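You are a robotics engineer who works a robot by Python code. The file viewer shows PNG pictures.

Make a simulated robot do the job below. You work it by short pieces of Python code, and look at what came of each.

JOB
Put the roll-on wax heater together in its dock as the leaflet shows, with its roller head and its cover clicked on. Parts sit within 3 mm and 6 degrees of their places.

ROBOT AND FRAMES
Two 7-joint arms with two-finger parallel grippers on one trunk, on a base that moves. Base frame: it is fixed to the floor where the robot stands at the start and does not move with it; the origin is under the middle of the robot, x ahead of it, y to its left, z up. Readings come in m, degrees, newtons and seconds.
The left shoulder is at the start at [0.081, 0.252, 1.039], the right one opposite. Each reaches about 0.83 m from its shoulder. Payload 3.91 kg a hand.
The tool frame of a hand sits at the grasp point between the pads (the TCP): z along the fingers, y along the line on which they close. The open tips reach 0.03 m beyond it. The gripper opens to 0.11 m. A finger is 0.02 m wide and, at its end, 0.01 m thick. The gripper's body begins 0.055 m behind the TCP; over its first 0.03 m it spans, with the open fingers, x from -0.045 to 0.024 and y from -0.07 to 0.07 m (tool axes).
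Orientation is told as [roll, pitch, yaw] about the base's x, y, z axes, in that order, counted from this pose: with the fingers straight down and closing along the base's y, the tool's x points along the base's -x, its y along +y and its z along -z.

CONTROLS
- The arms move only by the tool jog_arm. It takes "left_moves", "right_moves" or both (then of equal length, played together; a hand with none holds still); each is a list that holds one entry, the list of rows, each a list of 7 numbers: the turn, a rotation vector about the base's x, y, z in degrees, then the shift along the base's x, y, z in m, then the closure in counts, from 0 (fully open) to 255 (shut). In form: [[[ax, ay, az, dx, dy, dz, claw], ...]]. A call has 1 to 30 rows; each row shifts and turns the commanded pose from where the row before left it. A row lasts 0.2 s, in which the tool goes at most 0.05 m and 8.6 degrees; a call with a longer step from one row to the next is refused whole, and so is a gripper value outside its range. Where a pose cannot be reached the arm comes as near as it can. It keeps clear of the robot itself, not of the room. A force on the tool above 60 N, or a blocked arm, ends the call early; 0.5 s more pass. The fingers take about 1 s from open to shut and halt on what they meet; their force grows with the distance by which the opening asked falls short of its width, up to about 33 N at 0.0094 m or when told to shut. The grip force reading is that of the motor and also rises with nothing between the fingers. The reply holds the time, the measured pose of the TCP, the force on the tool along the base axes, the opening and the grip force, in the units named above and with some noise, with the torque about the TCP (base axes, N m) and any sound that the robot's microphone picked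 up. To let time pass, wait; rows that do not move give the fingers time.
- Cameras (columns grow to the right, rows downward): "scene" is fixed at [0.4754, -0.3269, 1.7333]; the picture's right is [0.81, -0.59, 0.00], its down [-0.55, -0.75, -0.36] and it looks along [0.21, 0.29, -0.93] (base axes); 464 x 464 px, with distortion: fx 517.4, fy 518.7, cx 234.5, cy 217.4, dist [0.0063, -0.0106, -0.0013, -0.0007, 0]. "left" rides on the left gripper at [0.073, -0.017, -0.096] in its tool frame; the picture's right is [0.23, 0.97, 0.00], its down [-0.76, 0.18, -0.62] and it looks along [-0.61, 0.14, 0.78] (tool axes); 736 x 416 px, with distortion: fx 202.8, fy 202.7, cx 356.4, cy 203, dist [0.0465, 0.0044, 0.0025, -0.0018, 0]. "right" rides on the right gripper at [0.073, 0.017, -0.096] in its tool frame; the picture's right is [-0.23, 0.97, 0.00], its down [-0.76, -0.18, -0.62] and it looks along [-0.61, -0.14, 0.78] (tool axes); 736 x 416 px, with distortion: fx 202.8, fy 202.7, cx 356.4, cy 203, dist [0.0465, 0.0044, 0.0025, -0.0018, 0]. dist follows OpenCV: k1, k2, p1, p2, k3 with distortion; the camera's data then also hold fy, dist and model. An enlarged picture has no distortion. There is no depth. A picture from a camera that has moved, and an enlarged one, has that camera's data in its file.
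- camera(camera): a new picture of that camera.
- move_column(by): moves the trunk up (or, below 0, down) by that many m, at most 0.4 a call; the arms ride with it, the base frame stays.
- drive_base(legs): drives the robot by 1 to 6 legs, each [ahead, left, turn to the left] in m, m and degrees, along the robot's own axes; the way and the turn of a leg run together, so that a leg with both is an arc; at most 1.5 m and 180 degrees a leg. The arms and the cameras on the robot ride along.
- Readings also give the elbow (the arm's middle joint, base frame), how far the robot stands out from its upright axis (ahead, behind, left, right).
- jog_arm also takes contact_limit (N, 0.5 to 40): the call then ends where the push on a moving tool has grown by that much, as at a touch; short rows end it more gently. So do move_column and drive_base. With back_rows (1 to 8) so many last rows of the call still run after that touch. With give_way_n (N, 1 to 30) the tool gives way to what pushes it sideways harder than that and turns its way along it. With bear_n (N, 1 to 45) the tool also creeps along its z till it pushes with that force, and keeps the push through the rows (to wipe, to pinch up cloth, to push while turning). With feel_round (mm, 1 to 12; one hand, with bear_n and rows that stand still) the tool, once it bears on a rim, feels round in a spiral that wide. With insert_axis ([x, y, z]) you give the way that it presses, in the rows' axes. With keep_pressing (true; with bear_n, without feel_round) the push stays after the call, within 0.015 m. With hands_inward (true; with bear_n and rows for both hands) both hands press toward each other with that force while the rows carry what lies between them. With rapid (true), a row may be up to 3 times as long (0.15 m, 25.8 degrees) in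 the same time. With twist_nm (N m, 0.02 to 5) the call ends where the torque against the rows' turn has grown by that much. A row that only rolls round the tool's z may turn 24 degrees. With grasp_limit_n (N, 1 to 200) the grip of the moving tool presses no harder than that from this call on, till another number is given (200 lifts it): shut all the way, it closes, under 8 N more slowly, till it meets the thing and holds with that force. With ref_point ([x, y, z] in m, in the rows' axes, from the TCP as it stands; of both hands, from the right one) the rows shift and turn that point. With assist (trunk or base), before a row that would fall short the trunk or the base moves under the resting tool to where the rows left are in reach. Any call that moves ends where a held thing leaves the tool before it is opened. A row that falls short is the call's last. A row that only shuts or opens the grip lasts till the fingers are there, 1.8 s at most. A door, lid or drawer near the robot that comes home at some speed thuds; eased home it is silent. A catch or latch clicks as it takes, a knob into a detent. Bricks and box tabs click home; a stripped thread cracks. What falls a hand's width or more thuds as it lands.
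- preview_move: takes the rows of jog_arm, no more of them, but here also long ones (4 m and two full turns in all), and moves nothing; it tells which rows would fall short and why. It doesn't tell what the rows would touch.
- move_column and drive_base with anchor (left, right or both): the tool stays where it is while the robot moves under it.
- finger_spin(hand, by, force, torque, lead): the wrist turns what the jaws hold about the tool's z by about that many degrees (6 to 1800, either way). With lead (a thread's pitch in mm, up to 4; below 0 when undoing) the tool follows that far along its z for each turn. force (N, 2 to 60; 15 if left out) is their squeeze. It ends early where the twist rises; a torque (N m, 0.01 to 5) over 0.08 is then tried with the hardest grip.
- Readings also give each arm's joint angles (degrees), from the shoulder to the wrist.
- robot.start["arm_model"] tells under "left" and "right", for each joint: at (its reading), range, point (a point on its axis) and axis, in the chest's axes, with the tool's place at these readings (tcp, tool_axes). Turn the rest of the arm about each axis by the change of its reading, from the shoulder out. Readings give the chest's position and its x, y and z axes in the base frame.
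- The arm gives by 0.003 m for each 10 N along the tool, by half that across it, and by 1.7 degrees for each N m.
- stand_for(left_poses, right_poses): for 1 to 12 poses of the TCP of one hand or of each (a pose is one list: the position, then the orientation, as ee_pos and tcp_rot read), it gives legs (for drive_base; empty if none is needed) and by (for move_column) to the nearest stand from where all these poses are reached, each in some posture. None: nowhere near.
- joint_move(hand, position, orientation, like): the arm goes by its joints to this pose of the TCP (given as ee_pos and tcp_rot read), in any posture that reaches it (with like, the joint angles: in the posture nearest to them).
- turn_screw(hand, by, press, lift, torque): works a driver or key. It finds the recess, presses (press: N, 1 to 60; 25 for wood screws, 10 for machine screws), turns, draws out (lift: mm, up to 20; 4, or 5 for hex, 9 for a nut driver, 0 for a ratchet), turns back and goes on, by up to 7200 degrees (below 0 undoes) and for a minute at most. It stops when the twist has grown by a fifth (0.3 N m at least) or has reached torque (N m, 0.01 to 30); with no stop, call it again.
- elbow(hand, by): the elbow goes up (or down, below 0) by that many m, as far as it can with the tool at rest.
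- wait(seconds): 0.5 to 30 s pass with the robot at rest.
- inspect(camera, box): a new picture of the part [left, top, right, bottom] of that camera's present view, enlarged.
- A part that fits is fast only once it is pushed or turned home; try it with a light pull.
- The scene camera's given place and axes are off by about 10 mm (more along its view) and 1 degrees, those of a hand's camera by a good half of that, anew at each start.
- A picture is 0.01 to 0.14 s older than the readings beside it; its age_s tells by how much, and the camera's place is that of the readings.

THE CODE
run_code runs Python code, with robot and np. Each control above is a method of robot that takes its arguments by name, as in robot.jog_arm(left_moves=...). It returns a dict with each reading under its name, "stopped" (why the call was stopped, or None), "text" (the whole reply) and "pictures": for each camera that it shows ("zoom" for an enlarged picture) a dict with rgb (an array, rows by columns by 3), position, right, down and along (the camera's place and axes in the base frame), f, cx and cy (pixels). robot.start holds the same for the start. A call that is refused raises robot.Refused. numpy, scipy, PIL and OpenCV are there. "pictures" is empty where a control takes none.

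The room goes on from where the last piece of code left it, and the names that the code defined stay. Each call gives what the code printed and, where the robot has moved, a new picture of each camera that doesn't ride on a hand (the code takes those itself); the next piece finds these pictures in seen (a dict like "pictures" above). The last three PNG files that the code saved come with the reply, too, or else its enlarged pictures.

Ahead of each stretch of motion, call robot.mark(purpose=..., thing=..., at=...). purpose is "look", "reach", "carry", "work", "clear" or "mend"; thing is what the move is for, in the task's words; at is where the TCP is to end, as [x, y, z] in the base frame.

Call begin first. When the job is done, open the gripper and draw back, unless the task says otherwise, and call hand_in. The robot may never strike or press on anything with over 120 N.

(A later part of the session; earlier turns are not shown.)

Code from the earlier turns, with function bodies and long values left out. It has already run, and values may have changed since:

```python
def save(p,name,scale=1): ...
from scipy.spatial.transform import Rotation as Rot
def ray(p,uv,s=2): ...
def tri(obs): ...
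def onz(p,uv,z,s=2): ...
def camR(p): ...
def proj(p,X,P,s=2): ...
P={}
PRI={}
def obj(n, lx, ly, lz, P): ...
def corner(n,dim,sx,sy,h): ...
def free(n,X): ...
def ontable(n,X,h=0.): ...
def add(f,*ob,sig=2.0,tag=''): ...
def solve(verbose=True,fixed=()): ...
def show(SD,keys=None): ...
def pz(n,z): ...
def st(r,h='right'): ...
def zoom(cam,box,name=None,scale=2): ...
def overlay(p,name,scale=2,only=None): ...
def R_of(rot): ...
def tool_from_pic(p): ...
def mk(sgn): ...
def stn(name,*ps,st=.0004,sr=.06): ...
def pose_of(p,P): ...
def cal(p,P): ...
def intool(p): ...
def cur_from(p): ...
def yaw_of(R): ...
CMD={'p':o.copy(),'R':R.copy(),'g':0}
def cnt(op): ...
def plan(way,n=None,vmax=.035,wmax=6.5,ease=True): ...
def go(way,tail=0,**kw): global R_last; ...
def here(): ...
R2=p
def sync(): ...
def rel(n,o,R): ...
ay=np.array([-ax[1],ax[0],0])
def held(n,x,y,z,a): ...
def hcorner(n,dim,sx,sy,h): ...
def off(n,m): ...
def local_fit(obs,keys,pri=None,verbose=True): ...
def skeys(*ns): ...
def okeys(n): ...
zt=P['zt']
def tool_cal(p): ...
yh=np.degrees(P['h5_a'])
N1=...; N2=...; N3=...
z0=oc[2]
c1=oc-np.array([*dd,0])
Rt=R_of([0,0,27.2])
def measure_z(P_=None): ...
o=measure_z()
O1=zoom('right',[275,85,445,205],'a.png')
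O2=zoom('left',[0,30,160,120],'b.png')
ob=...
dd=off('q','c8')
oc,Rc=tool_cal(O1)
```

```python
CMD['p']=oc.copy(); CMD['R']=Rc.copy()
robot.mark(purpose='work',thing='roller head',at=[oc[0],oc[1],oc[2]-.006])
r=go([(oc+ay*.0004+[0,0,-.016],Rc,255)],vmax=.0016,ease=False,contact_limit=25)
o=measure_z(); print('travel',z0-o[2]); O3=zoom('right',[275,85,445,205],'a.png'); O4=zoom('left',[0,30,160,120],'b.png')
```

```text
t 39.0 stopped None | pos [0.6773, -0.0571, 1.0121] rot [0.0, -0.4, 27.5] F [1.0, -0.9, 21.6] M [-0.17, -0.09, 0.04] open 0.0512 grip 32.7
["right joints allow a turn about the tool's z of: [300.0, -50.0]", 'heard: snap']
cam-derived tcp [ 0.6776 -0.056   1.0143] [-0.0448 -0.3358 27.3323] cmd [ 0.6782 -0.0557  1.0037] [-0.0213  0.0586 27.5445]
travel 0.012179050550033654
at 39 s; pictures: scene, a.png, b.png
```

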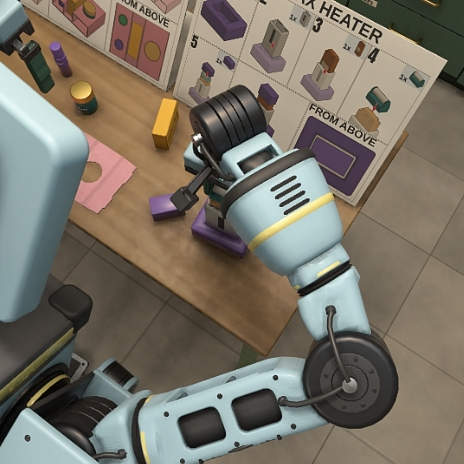

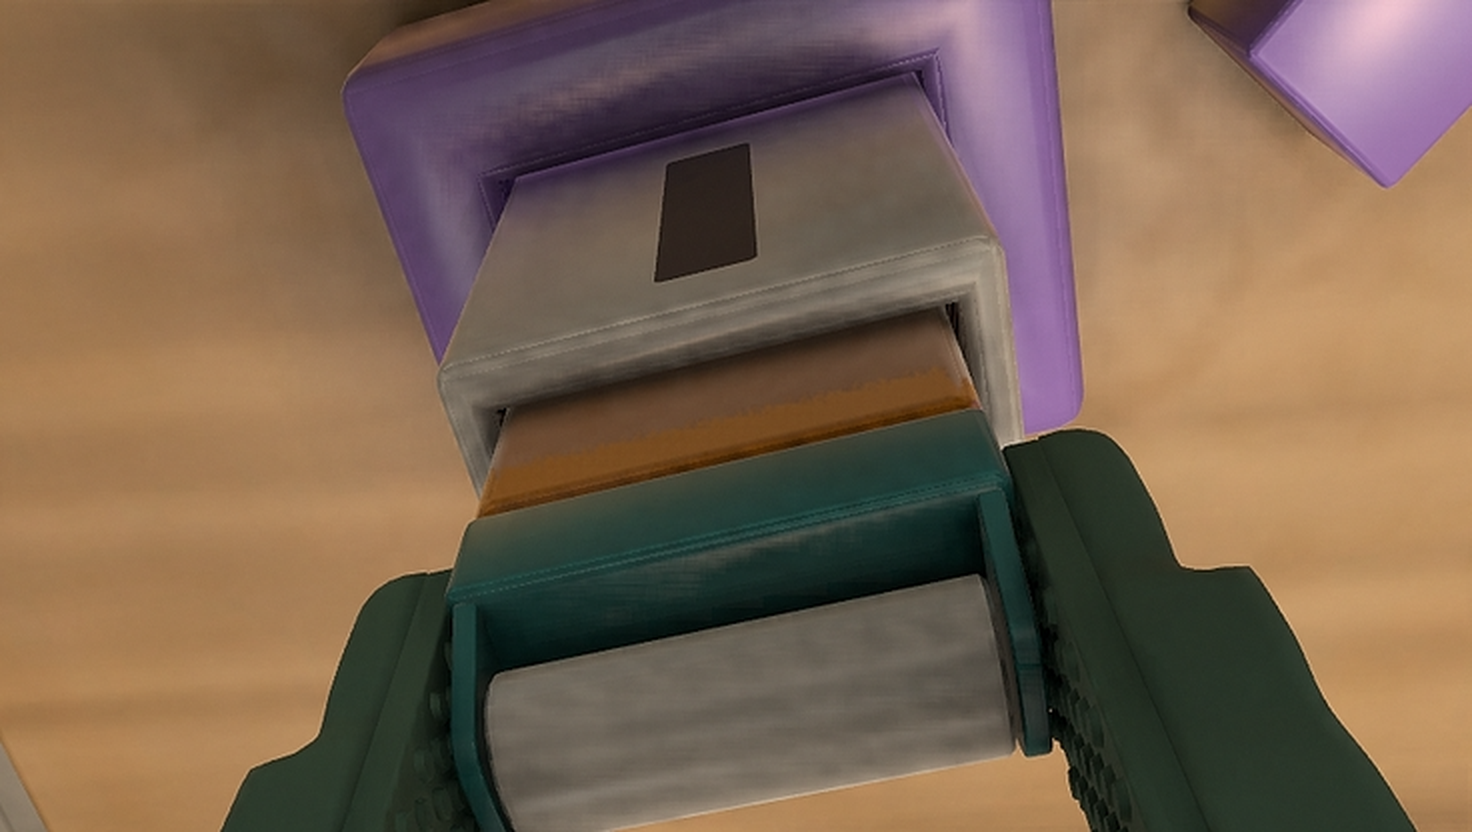

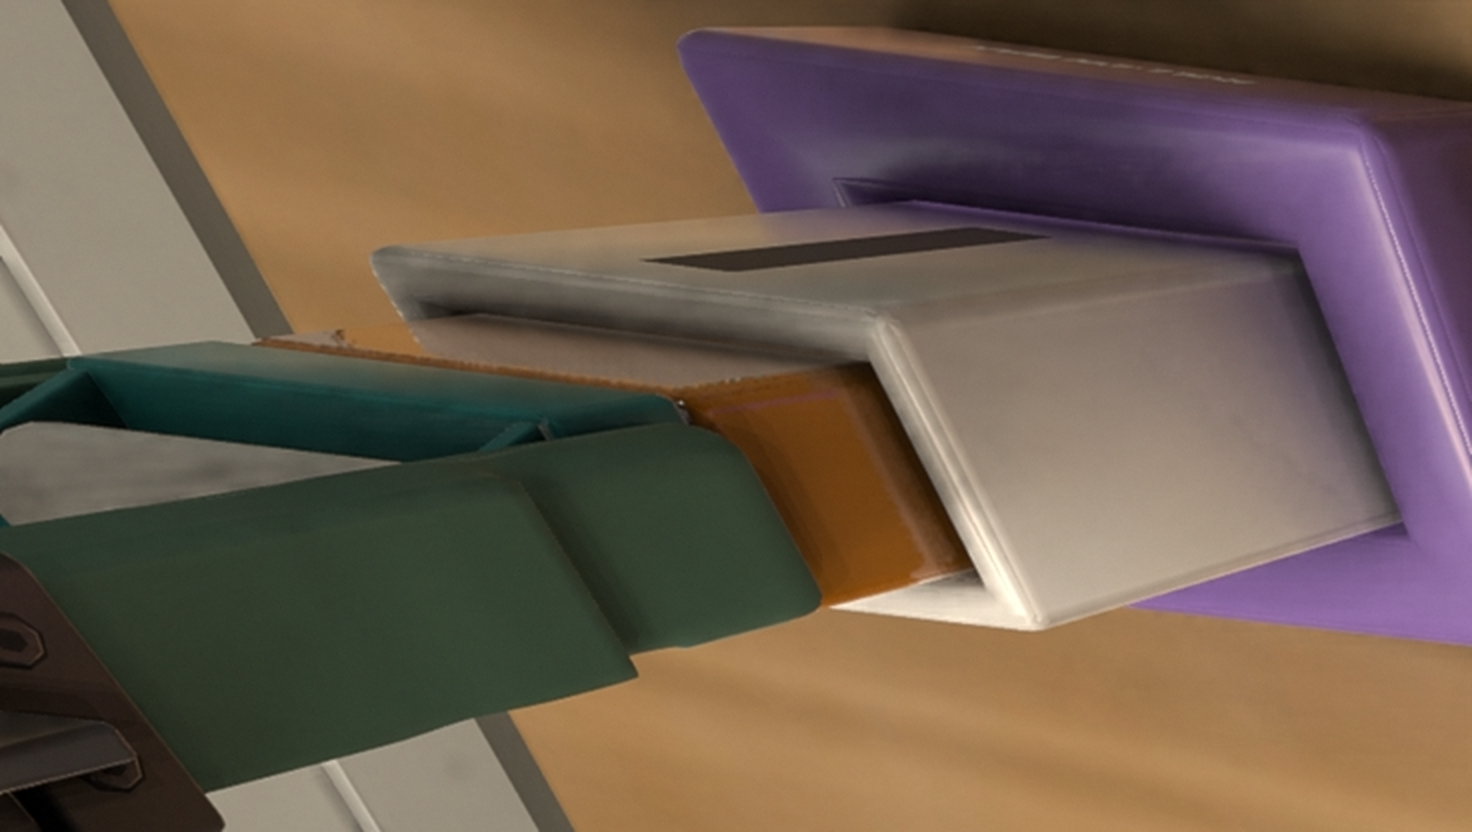

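```python
zseat=1.0137
cs=CMD['p'].copy(); cs[2]=zseat
r=go([(cs+[0,0,.004],CMD['R'],255)],n=4,ease=False,tail=2)
o=measure_z(); O5=zoom('right',[275,85,445,205],'a.png'); O6=zoom('left',[0,30,160,120],'b.png')
```

```text
t 40.3 stopped None | pos [0.6766, -0.0576, 1.0141] rot [0.1, 0.1, 27.5] F [-0.1, -0.3, -0.7] M [0.03, 0.04, 0.02] open 0.0512 grip 32.6
["right joints allow a turn about the tool's z of: [300.0, -50.0]"]
cam-derived tcp [ 0.6776 -0.0553  1.016 ] [ 0.1964  0.1332 27.492 ] cmd [ 0.6782 -0.0557  1.0177] [-0.0213  0.0586 27.5445]
at 40 s; pictures: scene, a.png, b.png
```

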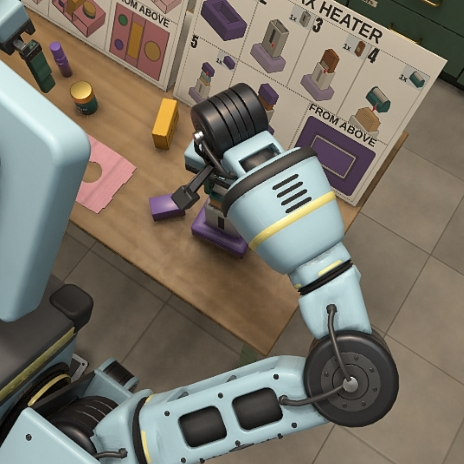

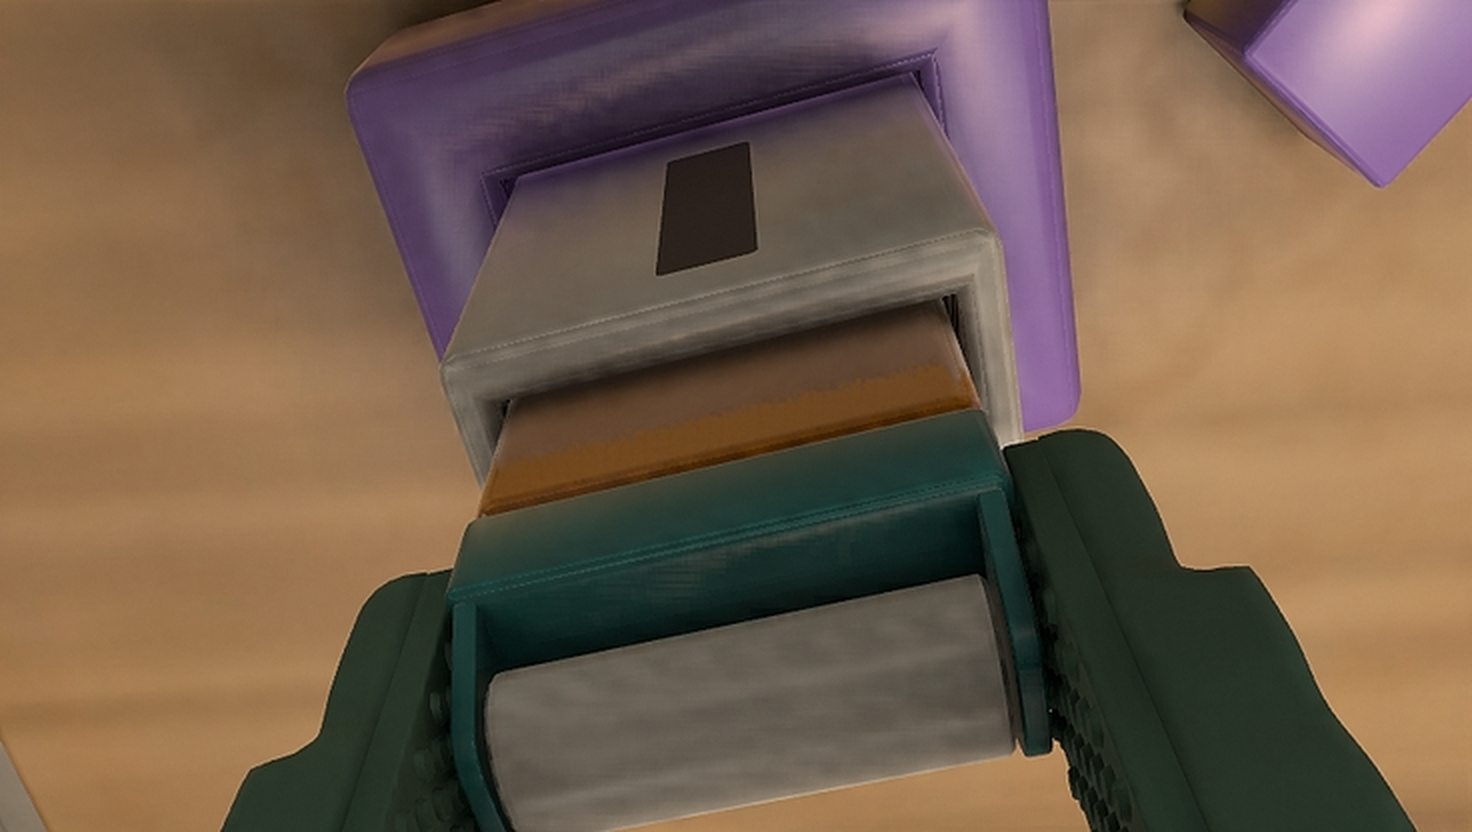

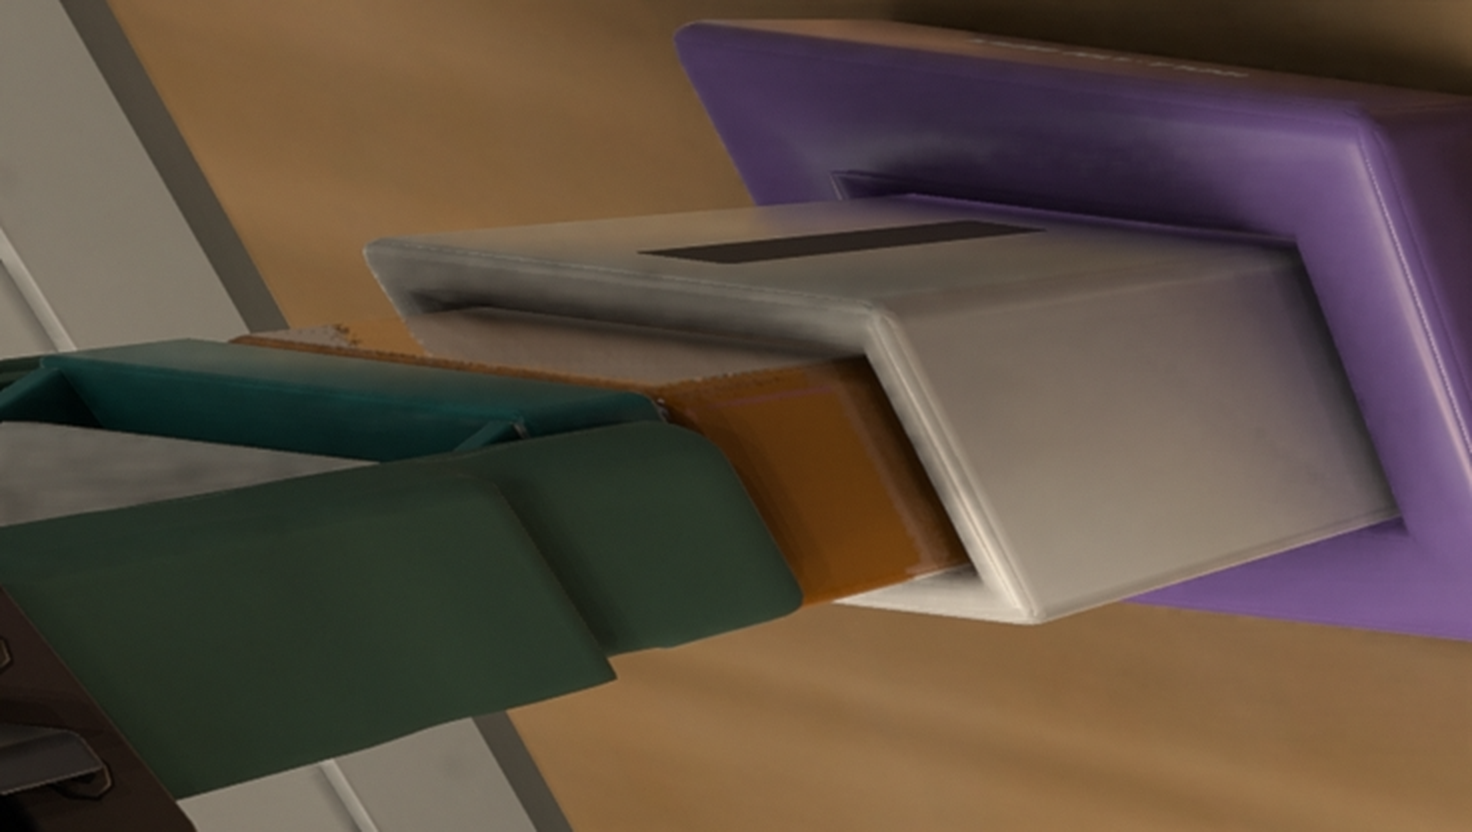

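```python
q=cal(intool(dict(R2)),P)
for uv in [(250,700),(370,552),(1140,437),(1340,595),(265,706),(1320,607),(210,755),(150,830),(1400,645),(1470,690)]:
    o_,d_=ray(q,uv); print(uv,[np.round((o_+d_*(x-o_[0])/d_[0])*1e3) for x in (.024,.01)])
Cv=np.array([P['cov_x'],P['cov_y'],zt]); yv=np.degrees(P['cov_a'])
for n_,dim in (('h5','ho'),('c8','co')):
    for sx,sy in ((1,1),(-1,1)):
        w=hcorner(n_,dim,sx,sy,0)(P)-Cv; print(n_,np.round(R_of([0,0,yv]).T@w*1e3))
Vpre=Cv+[0,0,.03+P['cov_h']+.015]
g0=CMD['p'].copy(); u=Vpre-g0; u[2]=0
way=[(g0+[0,0,.025],yh,cnt(.068)),(g0+u*.2+[0,0,.037],yh+8,cnt(.07)),(g0+u*.8+[0,0,.03],yv-8,cnt(.074)),(Vpre+[0,0,.085],yv,cnt(.074)),(Vpre,yv,cnt(.074)),(Cv+[0,0,.042],yv,cnt(.072))]
rows,_=plan(way,vmax=.03); print(robot.preview_move(right_moves=[rows])['text'])
zoom('scene',[150,60,310,220],'a.png'); zoom('left',[0,0,260,230],'b.png')
```

```text
(250, 700) [array([ 24., -52., -74.]), array([ 10., -73., -68.])]
(370, 552) [array([ 24., -52., -56.]), array([ 10., -73., -44.])]
(1140, 437) [array([ 24.,  53., -56.]), array([ 10.,  66., -45.])]
(1340, 595) [array([ 24.,  53., -74.]), array([ 10.,  66., -68.])]
(265, 706) [array([ 24., -50., -75.]), array([ 10., -70., -69.])]
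(1320, 607) [array([ 24.,  51., -75.]), array([ 10.,  63., -69.])]
(210, 755) [array([ 24., -52., -79.]), array([ 10., -72., -74.])]
(150, 830) [array([ 24., -52., -84.]), array([ 10., -72., -81.])]
(1400, 645) [array([ 24.,  53., -78.]), array([ 10.,  65., -73.])]
(1470, 690) [array([ 24.,  53., -80.]), array([ 10.,  66., -76.])]
h5 [ 24. -85. -14.]
h5 [ 53. -59. -14.]
c8 [ 32. -85. -30.]
c8 [ 51. -68. -30.]
every row is in reach
at 40 s; pictures: scene, a.png, b.png
```

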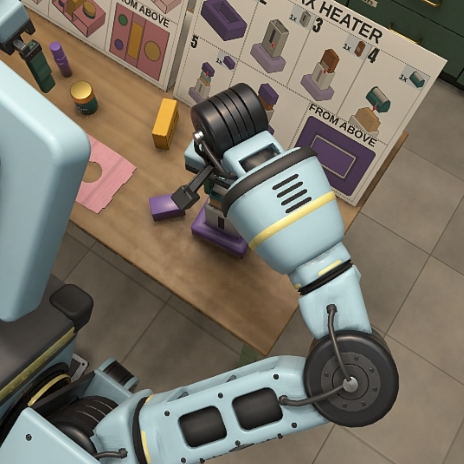

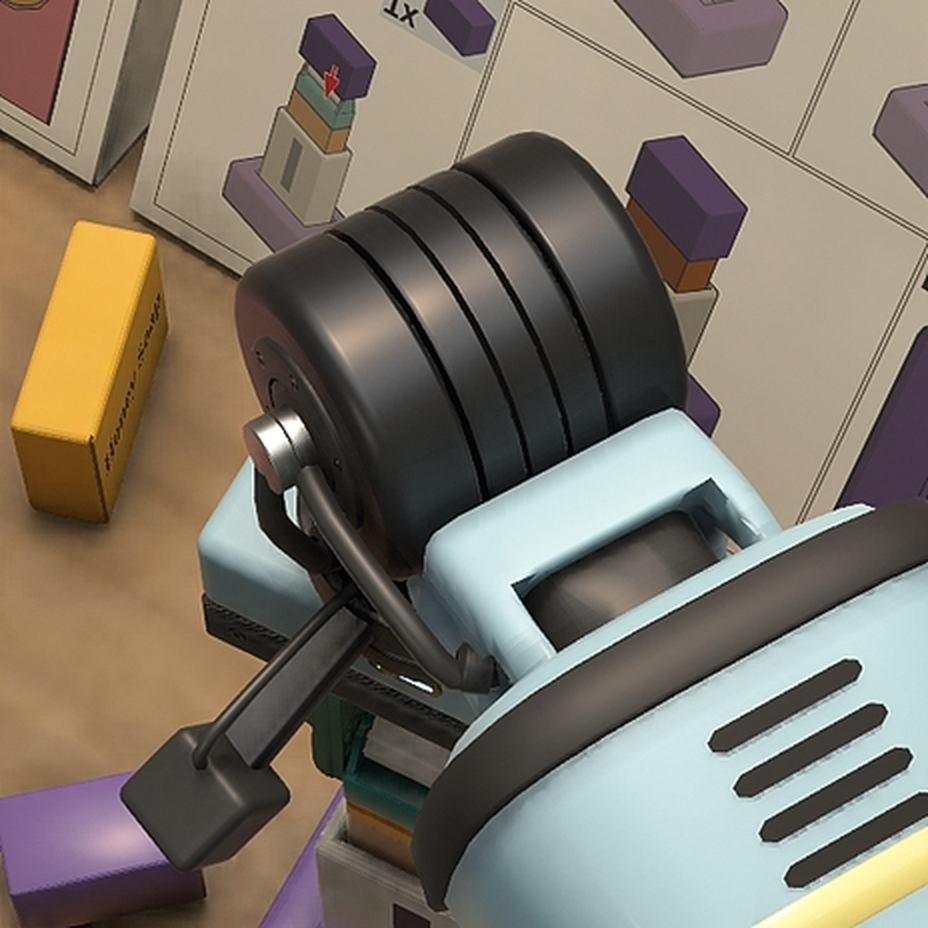

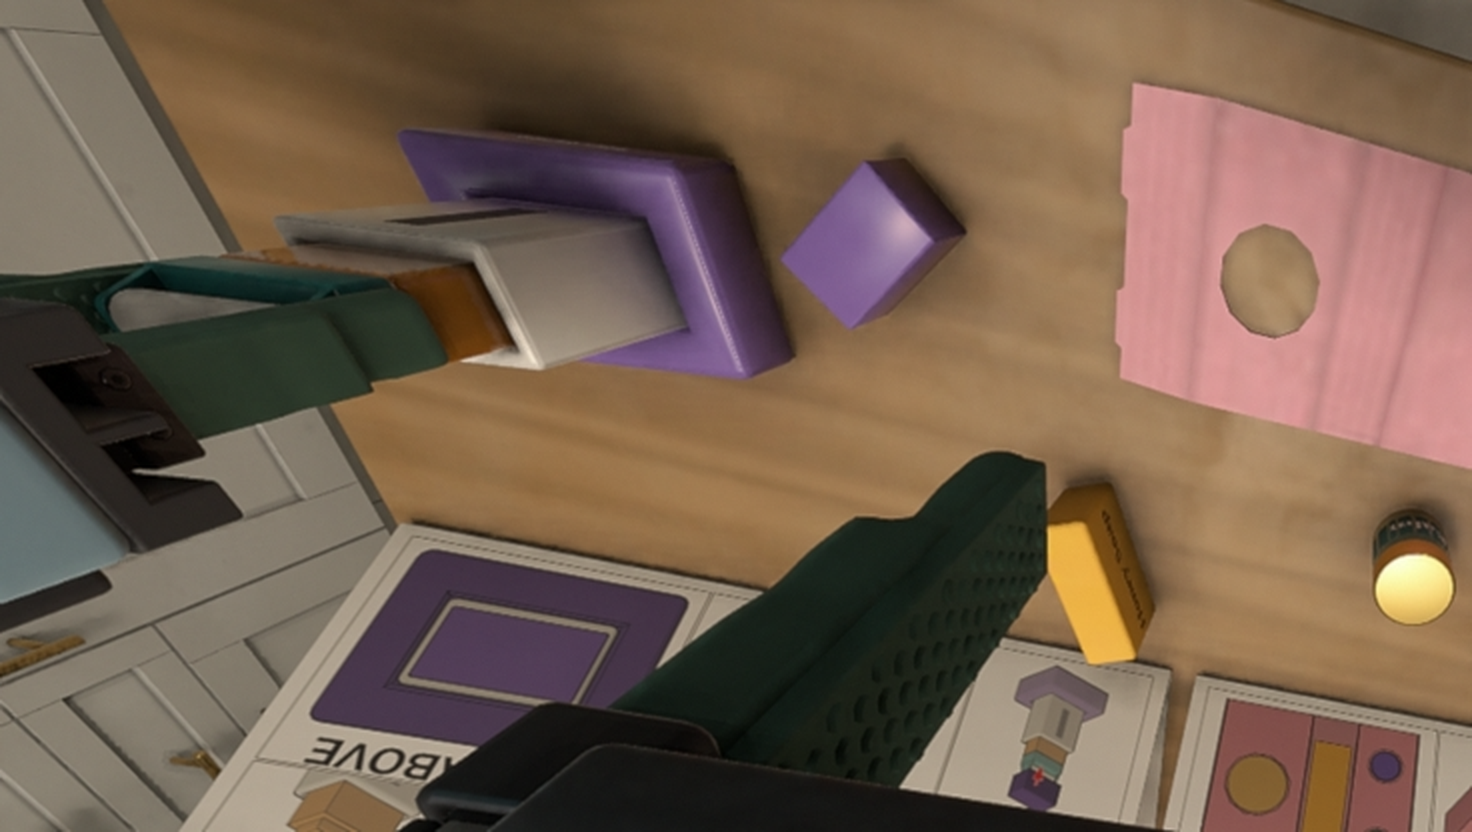

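```python
rows,end=plan([(CMD['p']+[0,0,-.0035],CMD['R'],255)],n=2,ease=False)
rows+=[[0,0,0,0,0,0,255],[0,0,0,0,0,0,int(cnt(.068))]]
robot.mark(purpose='clear',thing='roller head',at=[CMD['p'][0],CMD['p'][1],1.05])
r=robot.jog_arm(right_moves=[rows]); CMD.update(p=end[0],g=cnt(.068)); st(r)
g0=CMD['p'].copy(); u=Vpre-g0; u[2]=0
way=[(g0+[0,0,.032],yh,cnt(.068)),(g0+u*.2+[0,0,.042],yh+8,cnt(.07)),(g0+u*.82+[0,0,.036],yv-6,cnt(.074)),(Vpre+[0,0,.095],yv,cnt(.076)),(Vpre,yv,cnt(.076))]
robot.mark(purpose='reach',thing='cover',at=list(Cv+[0,0,.042]))
r=go(way,vmax=.03); print(r['right_joint angles'])
p,o,R=here(); save(p,'a.png',2); Q1=zoom('right',[275,95,445,205],'b.png'); Q2=zoom('scene',[189,160,266,237],'c.png')
```

```text
t 41.4 stopped None | pos [0.6795, -0.0577, 1.0119] rot [0.1, 0.1, 27.5] F [0.1, 0.3, 0.0] M [-0.02, 0.01, -0.01] open 0.0681 grip 0.1
t 44.8 stopped None | pos [0.6127, 0.0345, 0.9185] rot [0.0, 0.0, 67.9] F [-0.3, -0.6, 0.1] M [-0.02, -0.02, 0.0] open 0.0759 grip 0.2
["right joints allow a turn about the tool's z of: [330.0, -30.0]"]
[136.6, 30.2, -91.9, 113.7, -78.0, 89.7, -143.6]
cam-derived tcp [0.6125 0.0353 0.9204] [-0.0689  0.0164 67.9221] cmd [0.6115 0.0347 0.9207] [ 0.      0.     68.3528]
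at 45 s; pictures: scene, a.png, b.png, c.png
```

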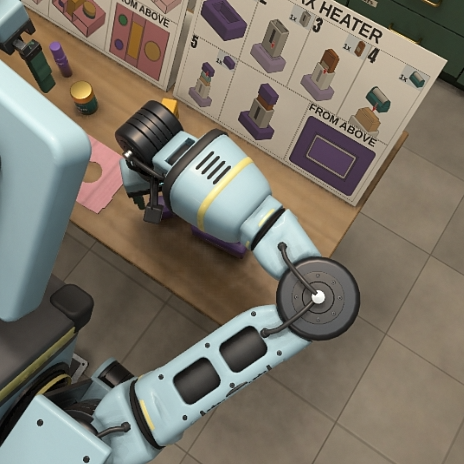

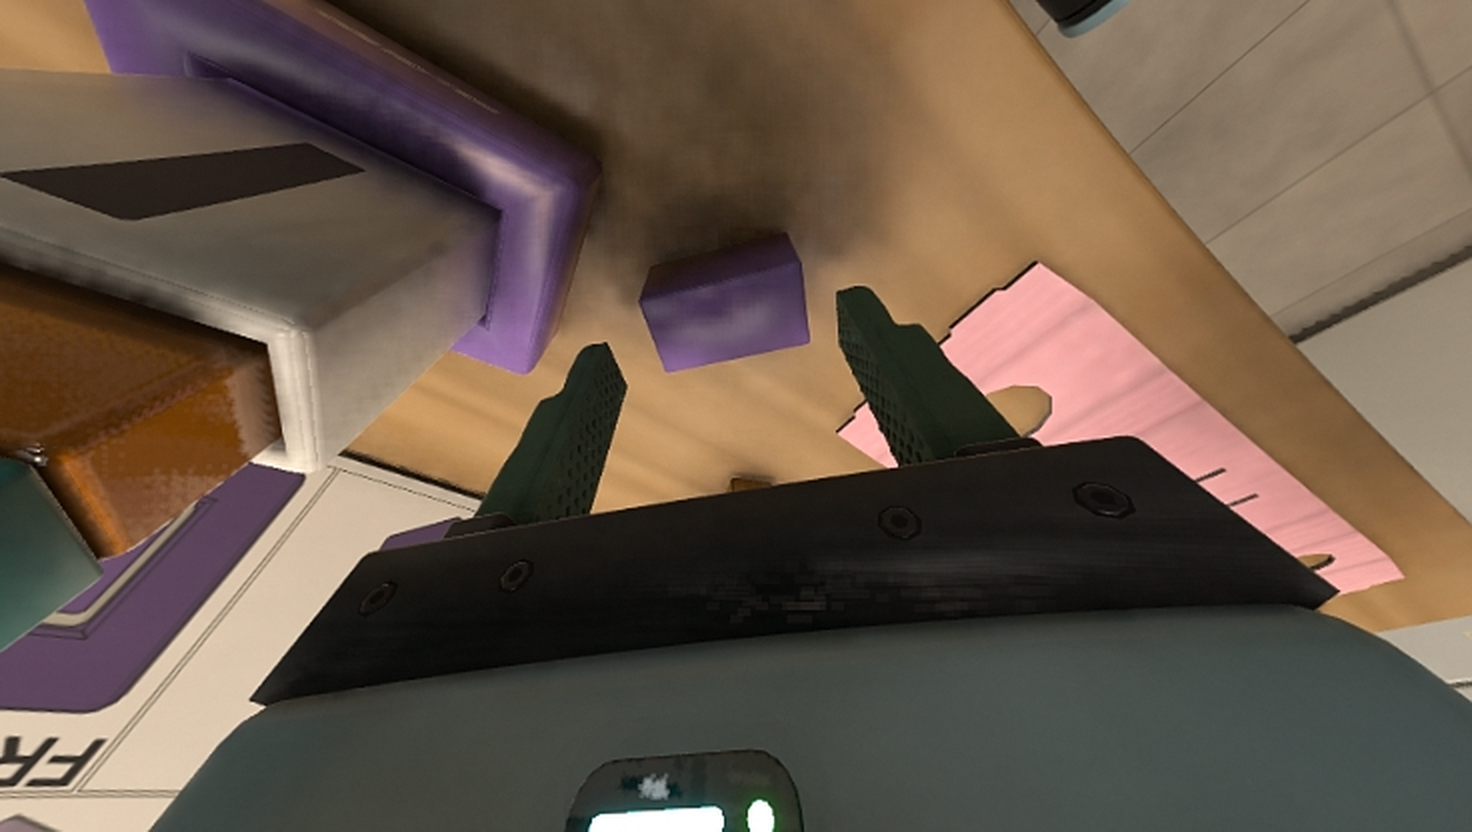

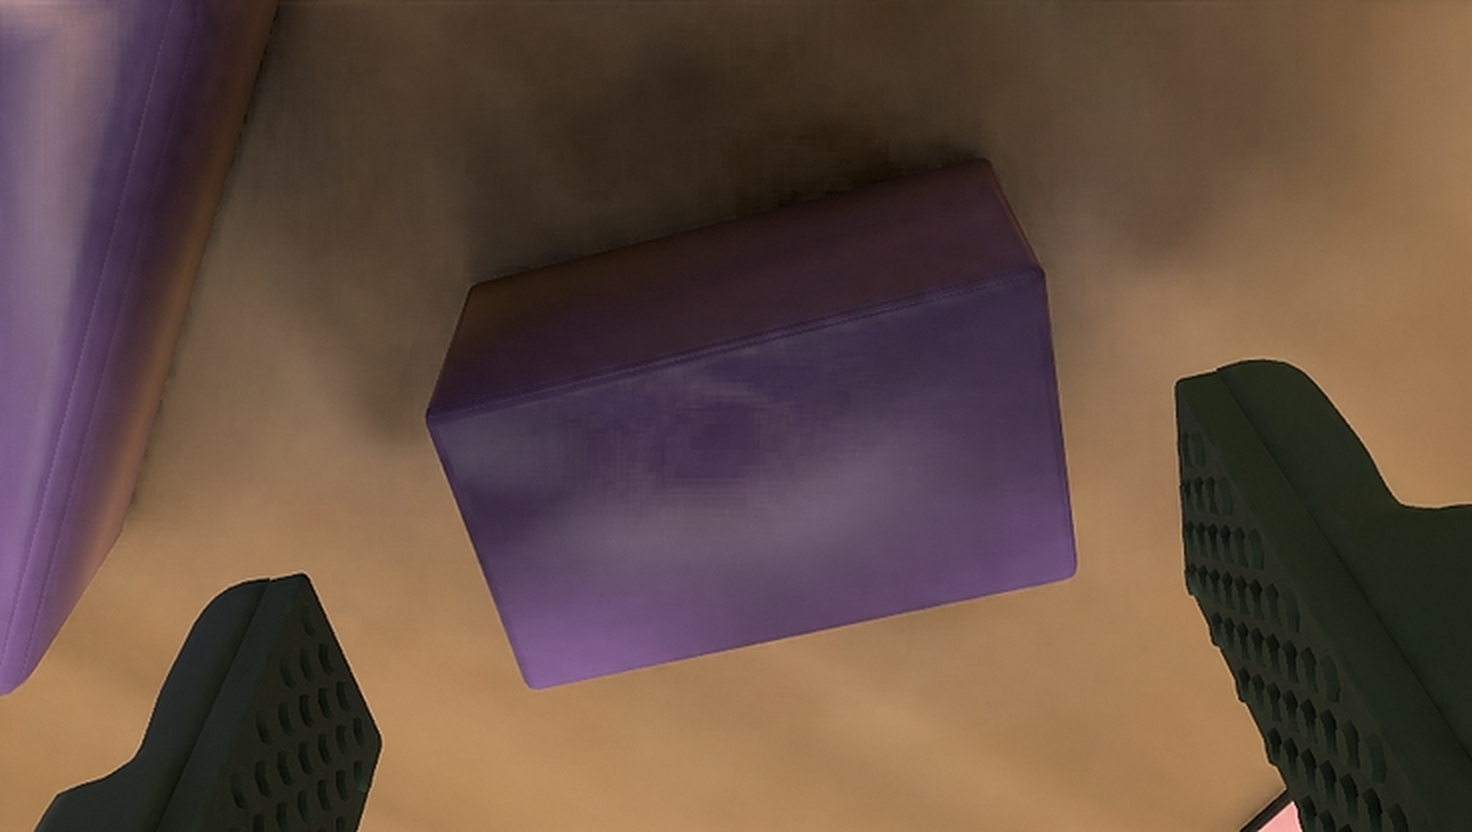

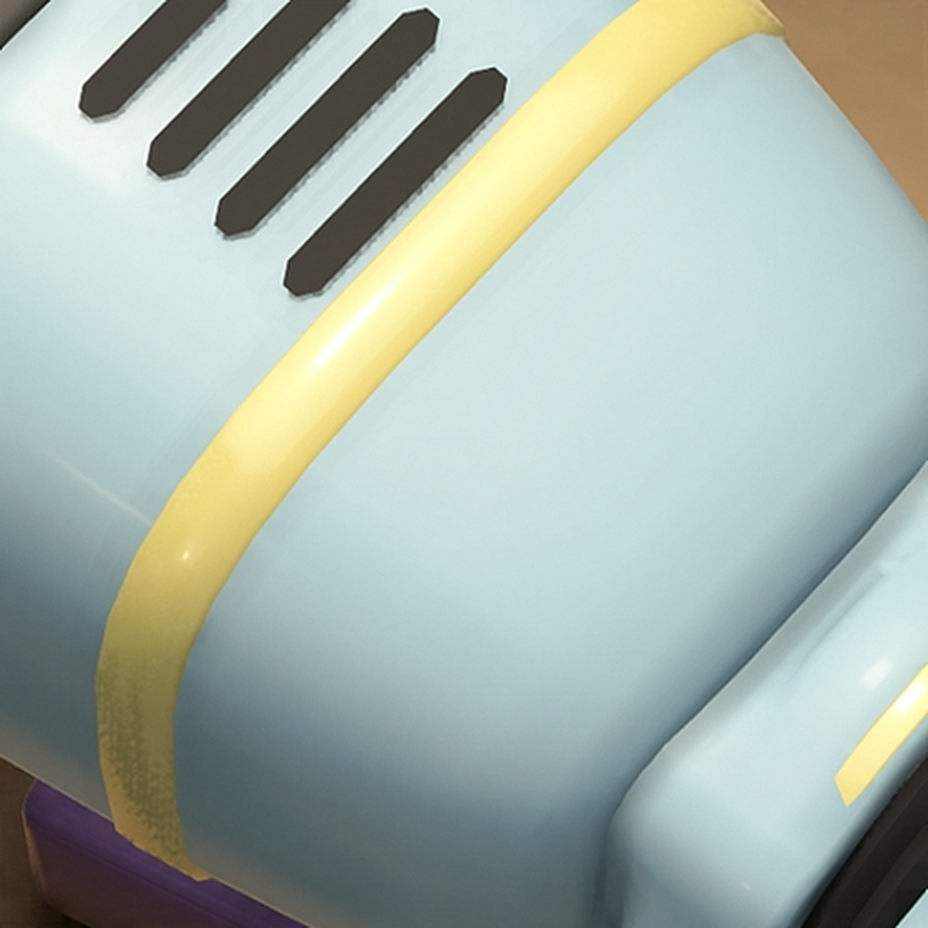

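```python
print(r['right_elbow'],r['chest position'],r['chest axes'],r['right_joint angles'])
AM=robot.start['arm_model']['right']
def fk(q,r):
    A=np.array(r['chest axes']); c=np.array(r['chest position'])
    pts=[np.array(x) for x in AM['point']]+[np.array(AM['tcp'])]; axs=[np.array(x) for x in AM['axis']]
    for i in range(7):
        Rj=Rot.from_rotvec(axs[i]/np.linalg.norm(axs[i])*np.radians(q[i]-AM['at'][i])).as_matrix()
        for j in range(i+1,8): pts[j]=pts[i]+Rj@(pts[j]-pts[i])
        for j in range(i+1,7): axs[j]=Rj@axs[j]
    return [c+A.T@x for x in pts],[A.T@x for x in axs]
pp,aa=fk(r['right_joint angles'],r)
for x,y in zip(pp,aa+[None]): print(x,y)
top=np.array([P['c8_x'],P['c8_y'],zt+.168]); e,w=pp[3],pp[5]
for s in (-.026,0,.026):
    X=top+ay*s; tt=np.clip((X-e)@(w-e)/((w-e)@(w-e)),0,1); print(s,tt,np.linalg.norm(e+tt*(w-e)-X),e+tt*(w-e)-X)
p=robot.camera(camera='left')['pictures']['left']; p['cam']='left'; L9=p; save(p,'a.png',2); Q3=zoom('scene',[100,90,380,370],'b.png')
```

```text
[0.6589, -0.2711, 1.1034] [0.2247, -0.0161, 1.0473] [[0.7772, 0.2975, -0.5545], [-0.3574, 0.9339, 0.0], [0.5179, 0.1982, 0.8322]] [136.6, 30.2, -91.9, 113.7, -78.0, 89.7, -143.6]
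[ 0.3053 -0.1801  1.0362] [ 0.3574 -0.9339  0.    ]
[ 0.3303 -0.2455  1.0362] [ 0.2089  0.08   -0.9746]
[ 0.4268 -0.2623  1.0555] [ 0.9665 -0.1686  0.1934]
[ 0.6566 -0.2721  1.1029] [-0.2038 -0.0473  0.9778]
[ 0.6609 -0.1695  1.1089] [-0.2459  0.9692 -0.0043]
[0.6095 0.033  1.1079] [-0.9693 -0.2459 -0.0014]
[0.6096 0.033  1.0529] [ 0.0012  0.0012 -1.    ]
[0.6098 0.0331 0.9179] None
-0.026 0.5986969200470649 0.11547508766560809 [-0.0625 -0.0112  0.0965]
0 0.6783669218818726 0.11141766993723774 [-0.0541 -0.0099  0.0969]
0.026 0.7580369237166801 0.10786792487222274 [-0.0458 -0.0087  0.0973]
at 45 s; pictures: a.png, b.png
```

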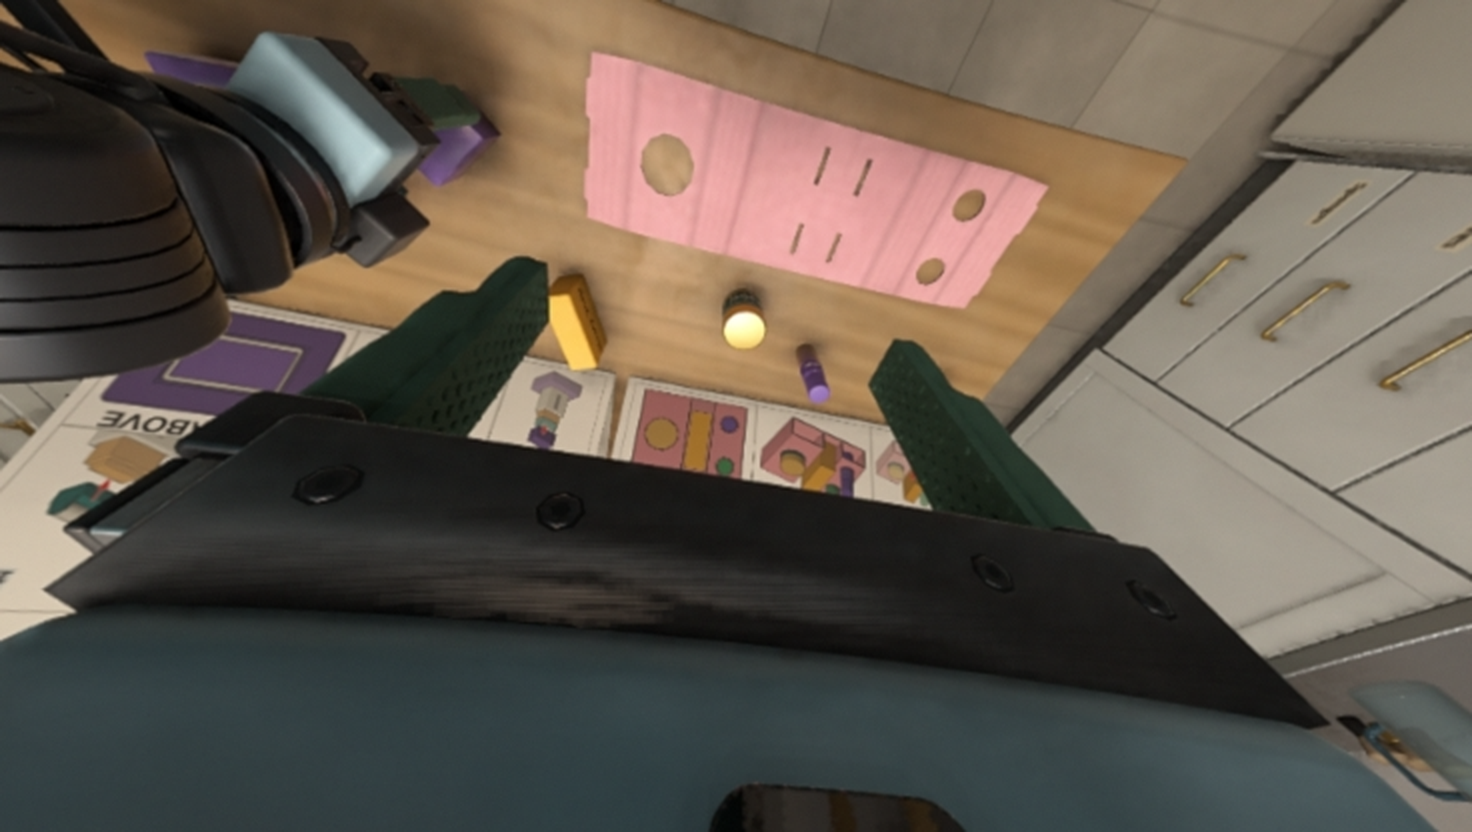

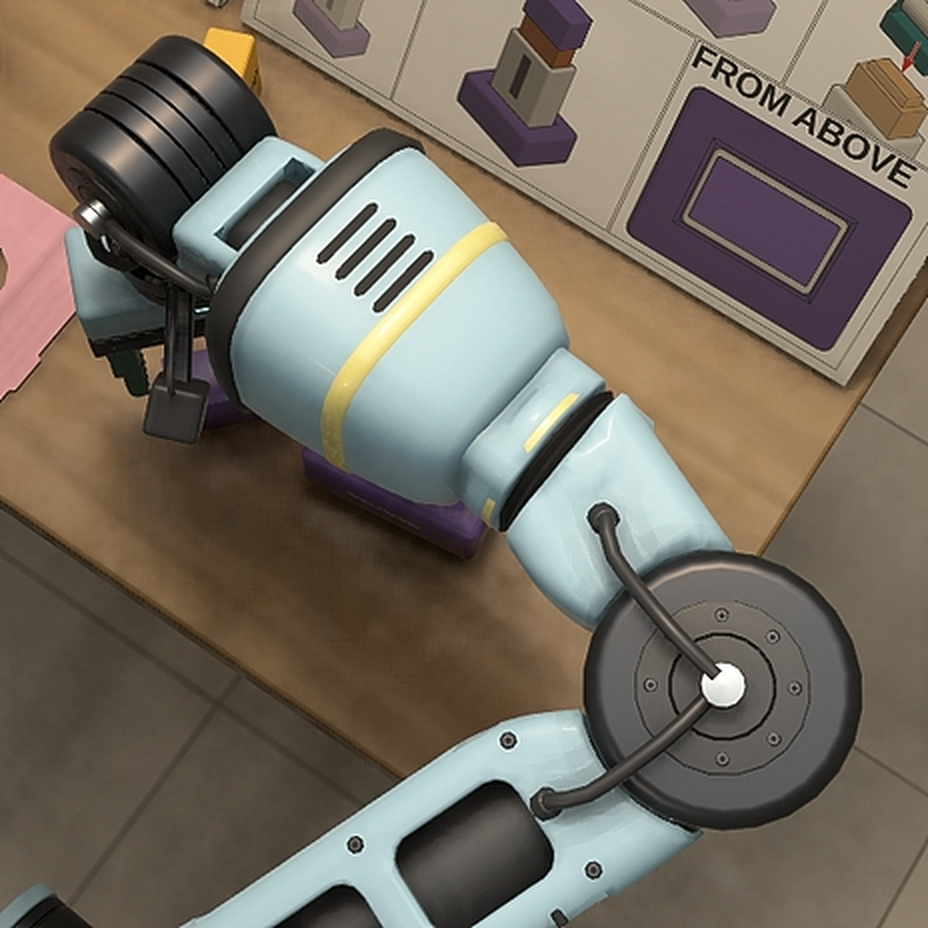

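```python
Q3c=cal(Q3,P); w=pp[5]+np.array([.002,.001,.002]); a5=aa[4]/np.linalg.norm(aa[4]); up=np.array([0,0,1.]); side=np.cross(a5,up)
ring=[(505,237),(490,229),(455,252),(415,293),(372,342),(345,385),(332,420),(333,450),(341,468)]
for s in (.115,.125,.135):
    c=w-a5*s; out=[]
    for uv in ring:
        o_,d_=ray(Q3c,uv); X=o_+d_*((c-o_)@a5)/(d_@a5); out.append((round((X-c)@side*1e3),round((X-c)@up*1e3)))
    print(s,out)
for s_ in (-.026,.026): X=top+ay*s_; print((X-w)@a5,(X-w)@side,(X-w)@up)
```

```text
0.115 [(84, -49), (72, -25), (49, -12), (24, -12), (-2, -17), (-19, -31), (-28, -52), (-29, -84), (-26, -114)]
0.125 [(69, -15), (58, 7), (37, 19), (13, 19), (-12, 15), (-28, 2), (-37, -18), (-38, -49), (-35, -78)]
0.135 [(55, 18), (44, 39), (24, 51), (2, 51), (-22, 47), (-37, 34), (-46, 15), (-47, -14), (-44, -41)]
-0.1278285252107237 0.04932560948603354 -0.10048302862019254
-0.07725300065508839 0.03723986063174561 -0.10048302862019254
at 45 s; pictures: none, as the robot has not moved
```

```python
stn('r12',Q1,st=.0015,sr=.1)
ob=[(Q1,uv,corner('cov','cv',sx,sy,h),3) for sx,sy,h,uv in ((-1,1,0,(990,156)),(-1,-1,0,(470,286)),(-1,1,'cov_h',(1045,268)),(-1,-1,'cov_h',(424,415)),(1,1,'cov_h',(1079,576)),(1,-1,'cov_h',(528,691)))]
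local_fit(ob,skeys('r12')); oc,Rc=tool_cal(Q1); print(oc,yaw_of(Rc),rel('cov',oc,Rc))
CMD['p']=oc.copy(); CMD['R']=Rc.copy()
Gv=Cv+[0,0,.046]
r=go([(Gv+[0,0,.02],yv,cnt(.074)),(Gv,yv,cnt(.071))],vmax=.012); print(r['right_elbow'])
r=robot.jog_arm(right_moves=[[[0,0,0,0,0,0,255]]]); CMD['g']=255; st(r)
p,o,R=here(); save(p,'a.png',2); T1=zoom('right',[270,115,450,230],'b.png')
```

```text
res [ 0.1  0.2 -0.3  0.7 -0.2 -0.6 -0.2  0.1  0.2 -0.2  0.2 -0.1]
r12_st0 -1.2±0.3; r12_st1 -0.6±0.3; r12_st2 -0.3±0.5
[0.6132 0.0341 0.9203] [-0.093   0.014  67.9432] (array([0.    , 0.0018]), np.float64(0.4095817373097361))
t 46.3 stopped None | pos [0.6079, 0.0336, 0.8847] rot [0.0, 0.0, 68.5] F [0.1, 0.4, -0.7] M [-0.03, -0.02, -0.02] open 0.0713 grip 0.0
["right joints allow a turn about the tool's z of: [330.0, -30.0]"]
[0.6627, -0.2697, 1.0874]
t 47.3 stopped None | pos [0.6077, 0.0338, 0.8846] rot [0.0, 0.0, 68.5] F [-0.1, 0.0, -0.6] M [-0.01, 0.0, -0.03] open 0.0581 grip 32.8
cam-derived tcp [0.611  0.0345 0.8874] [ 0.0448  0.063  68.3534] cmd [0.6115 0.0347 0.8874] [ 0.      0.     68.3528]
at 47 s; pictures: scene, a.png, b.png
```

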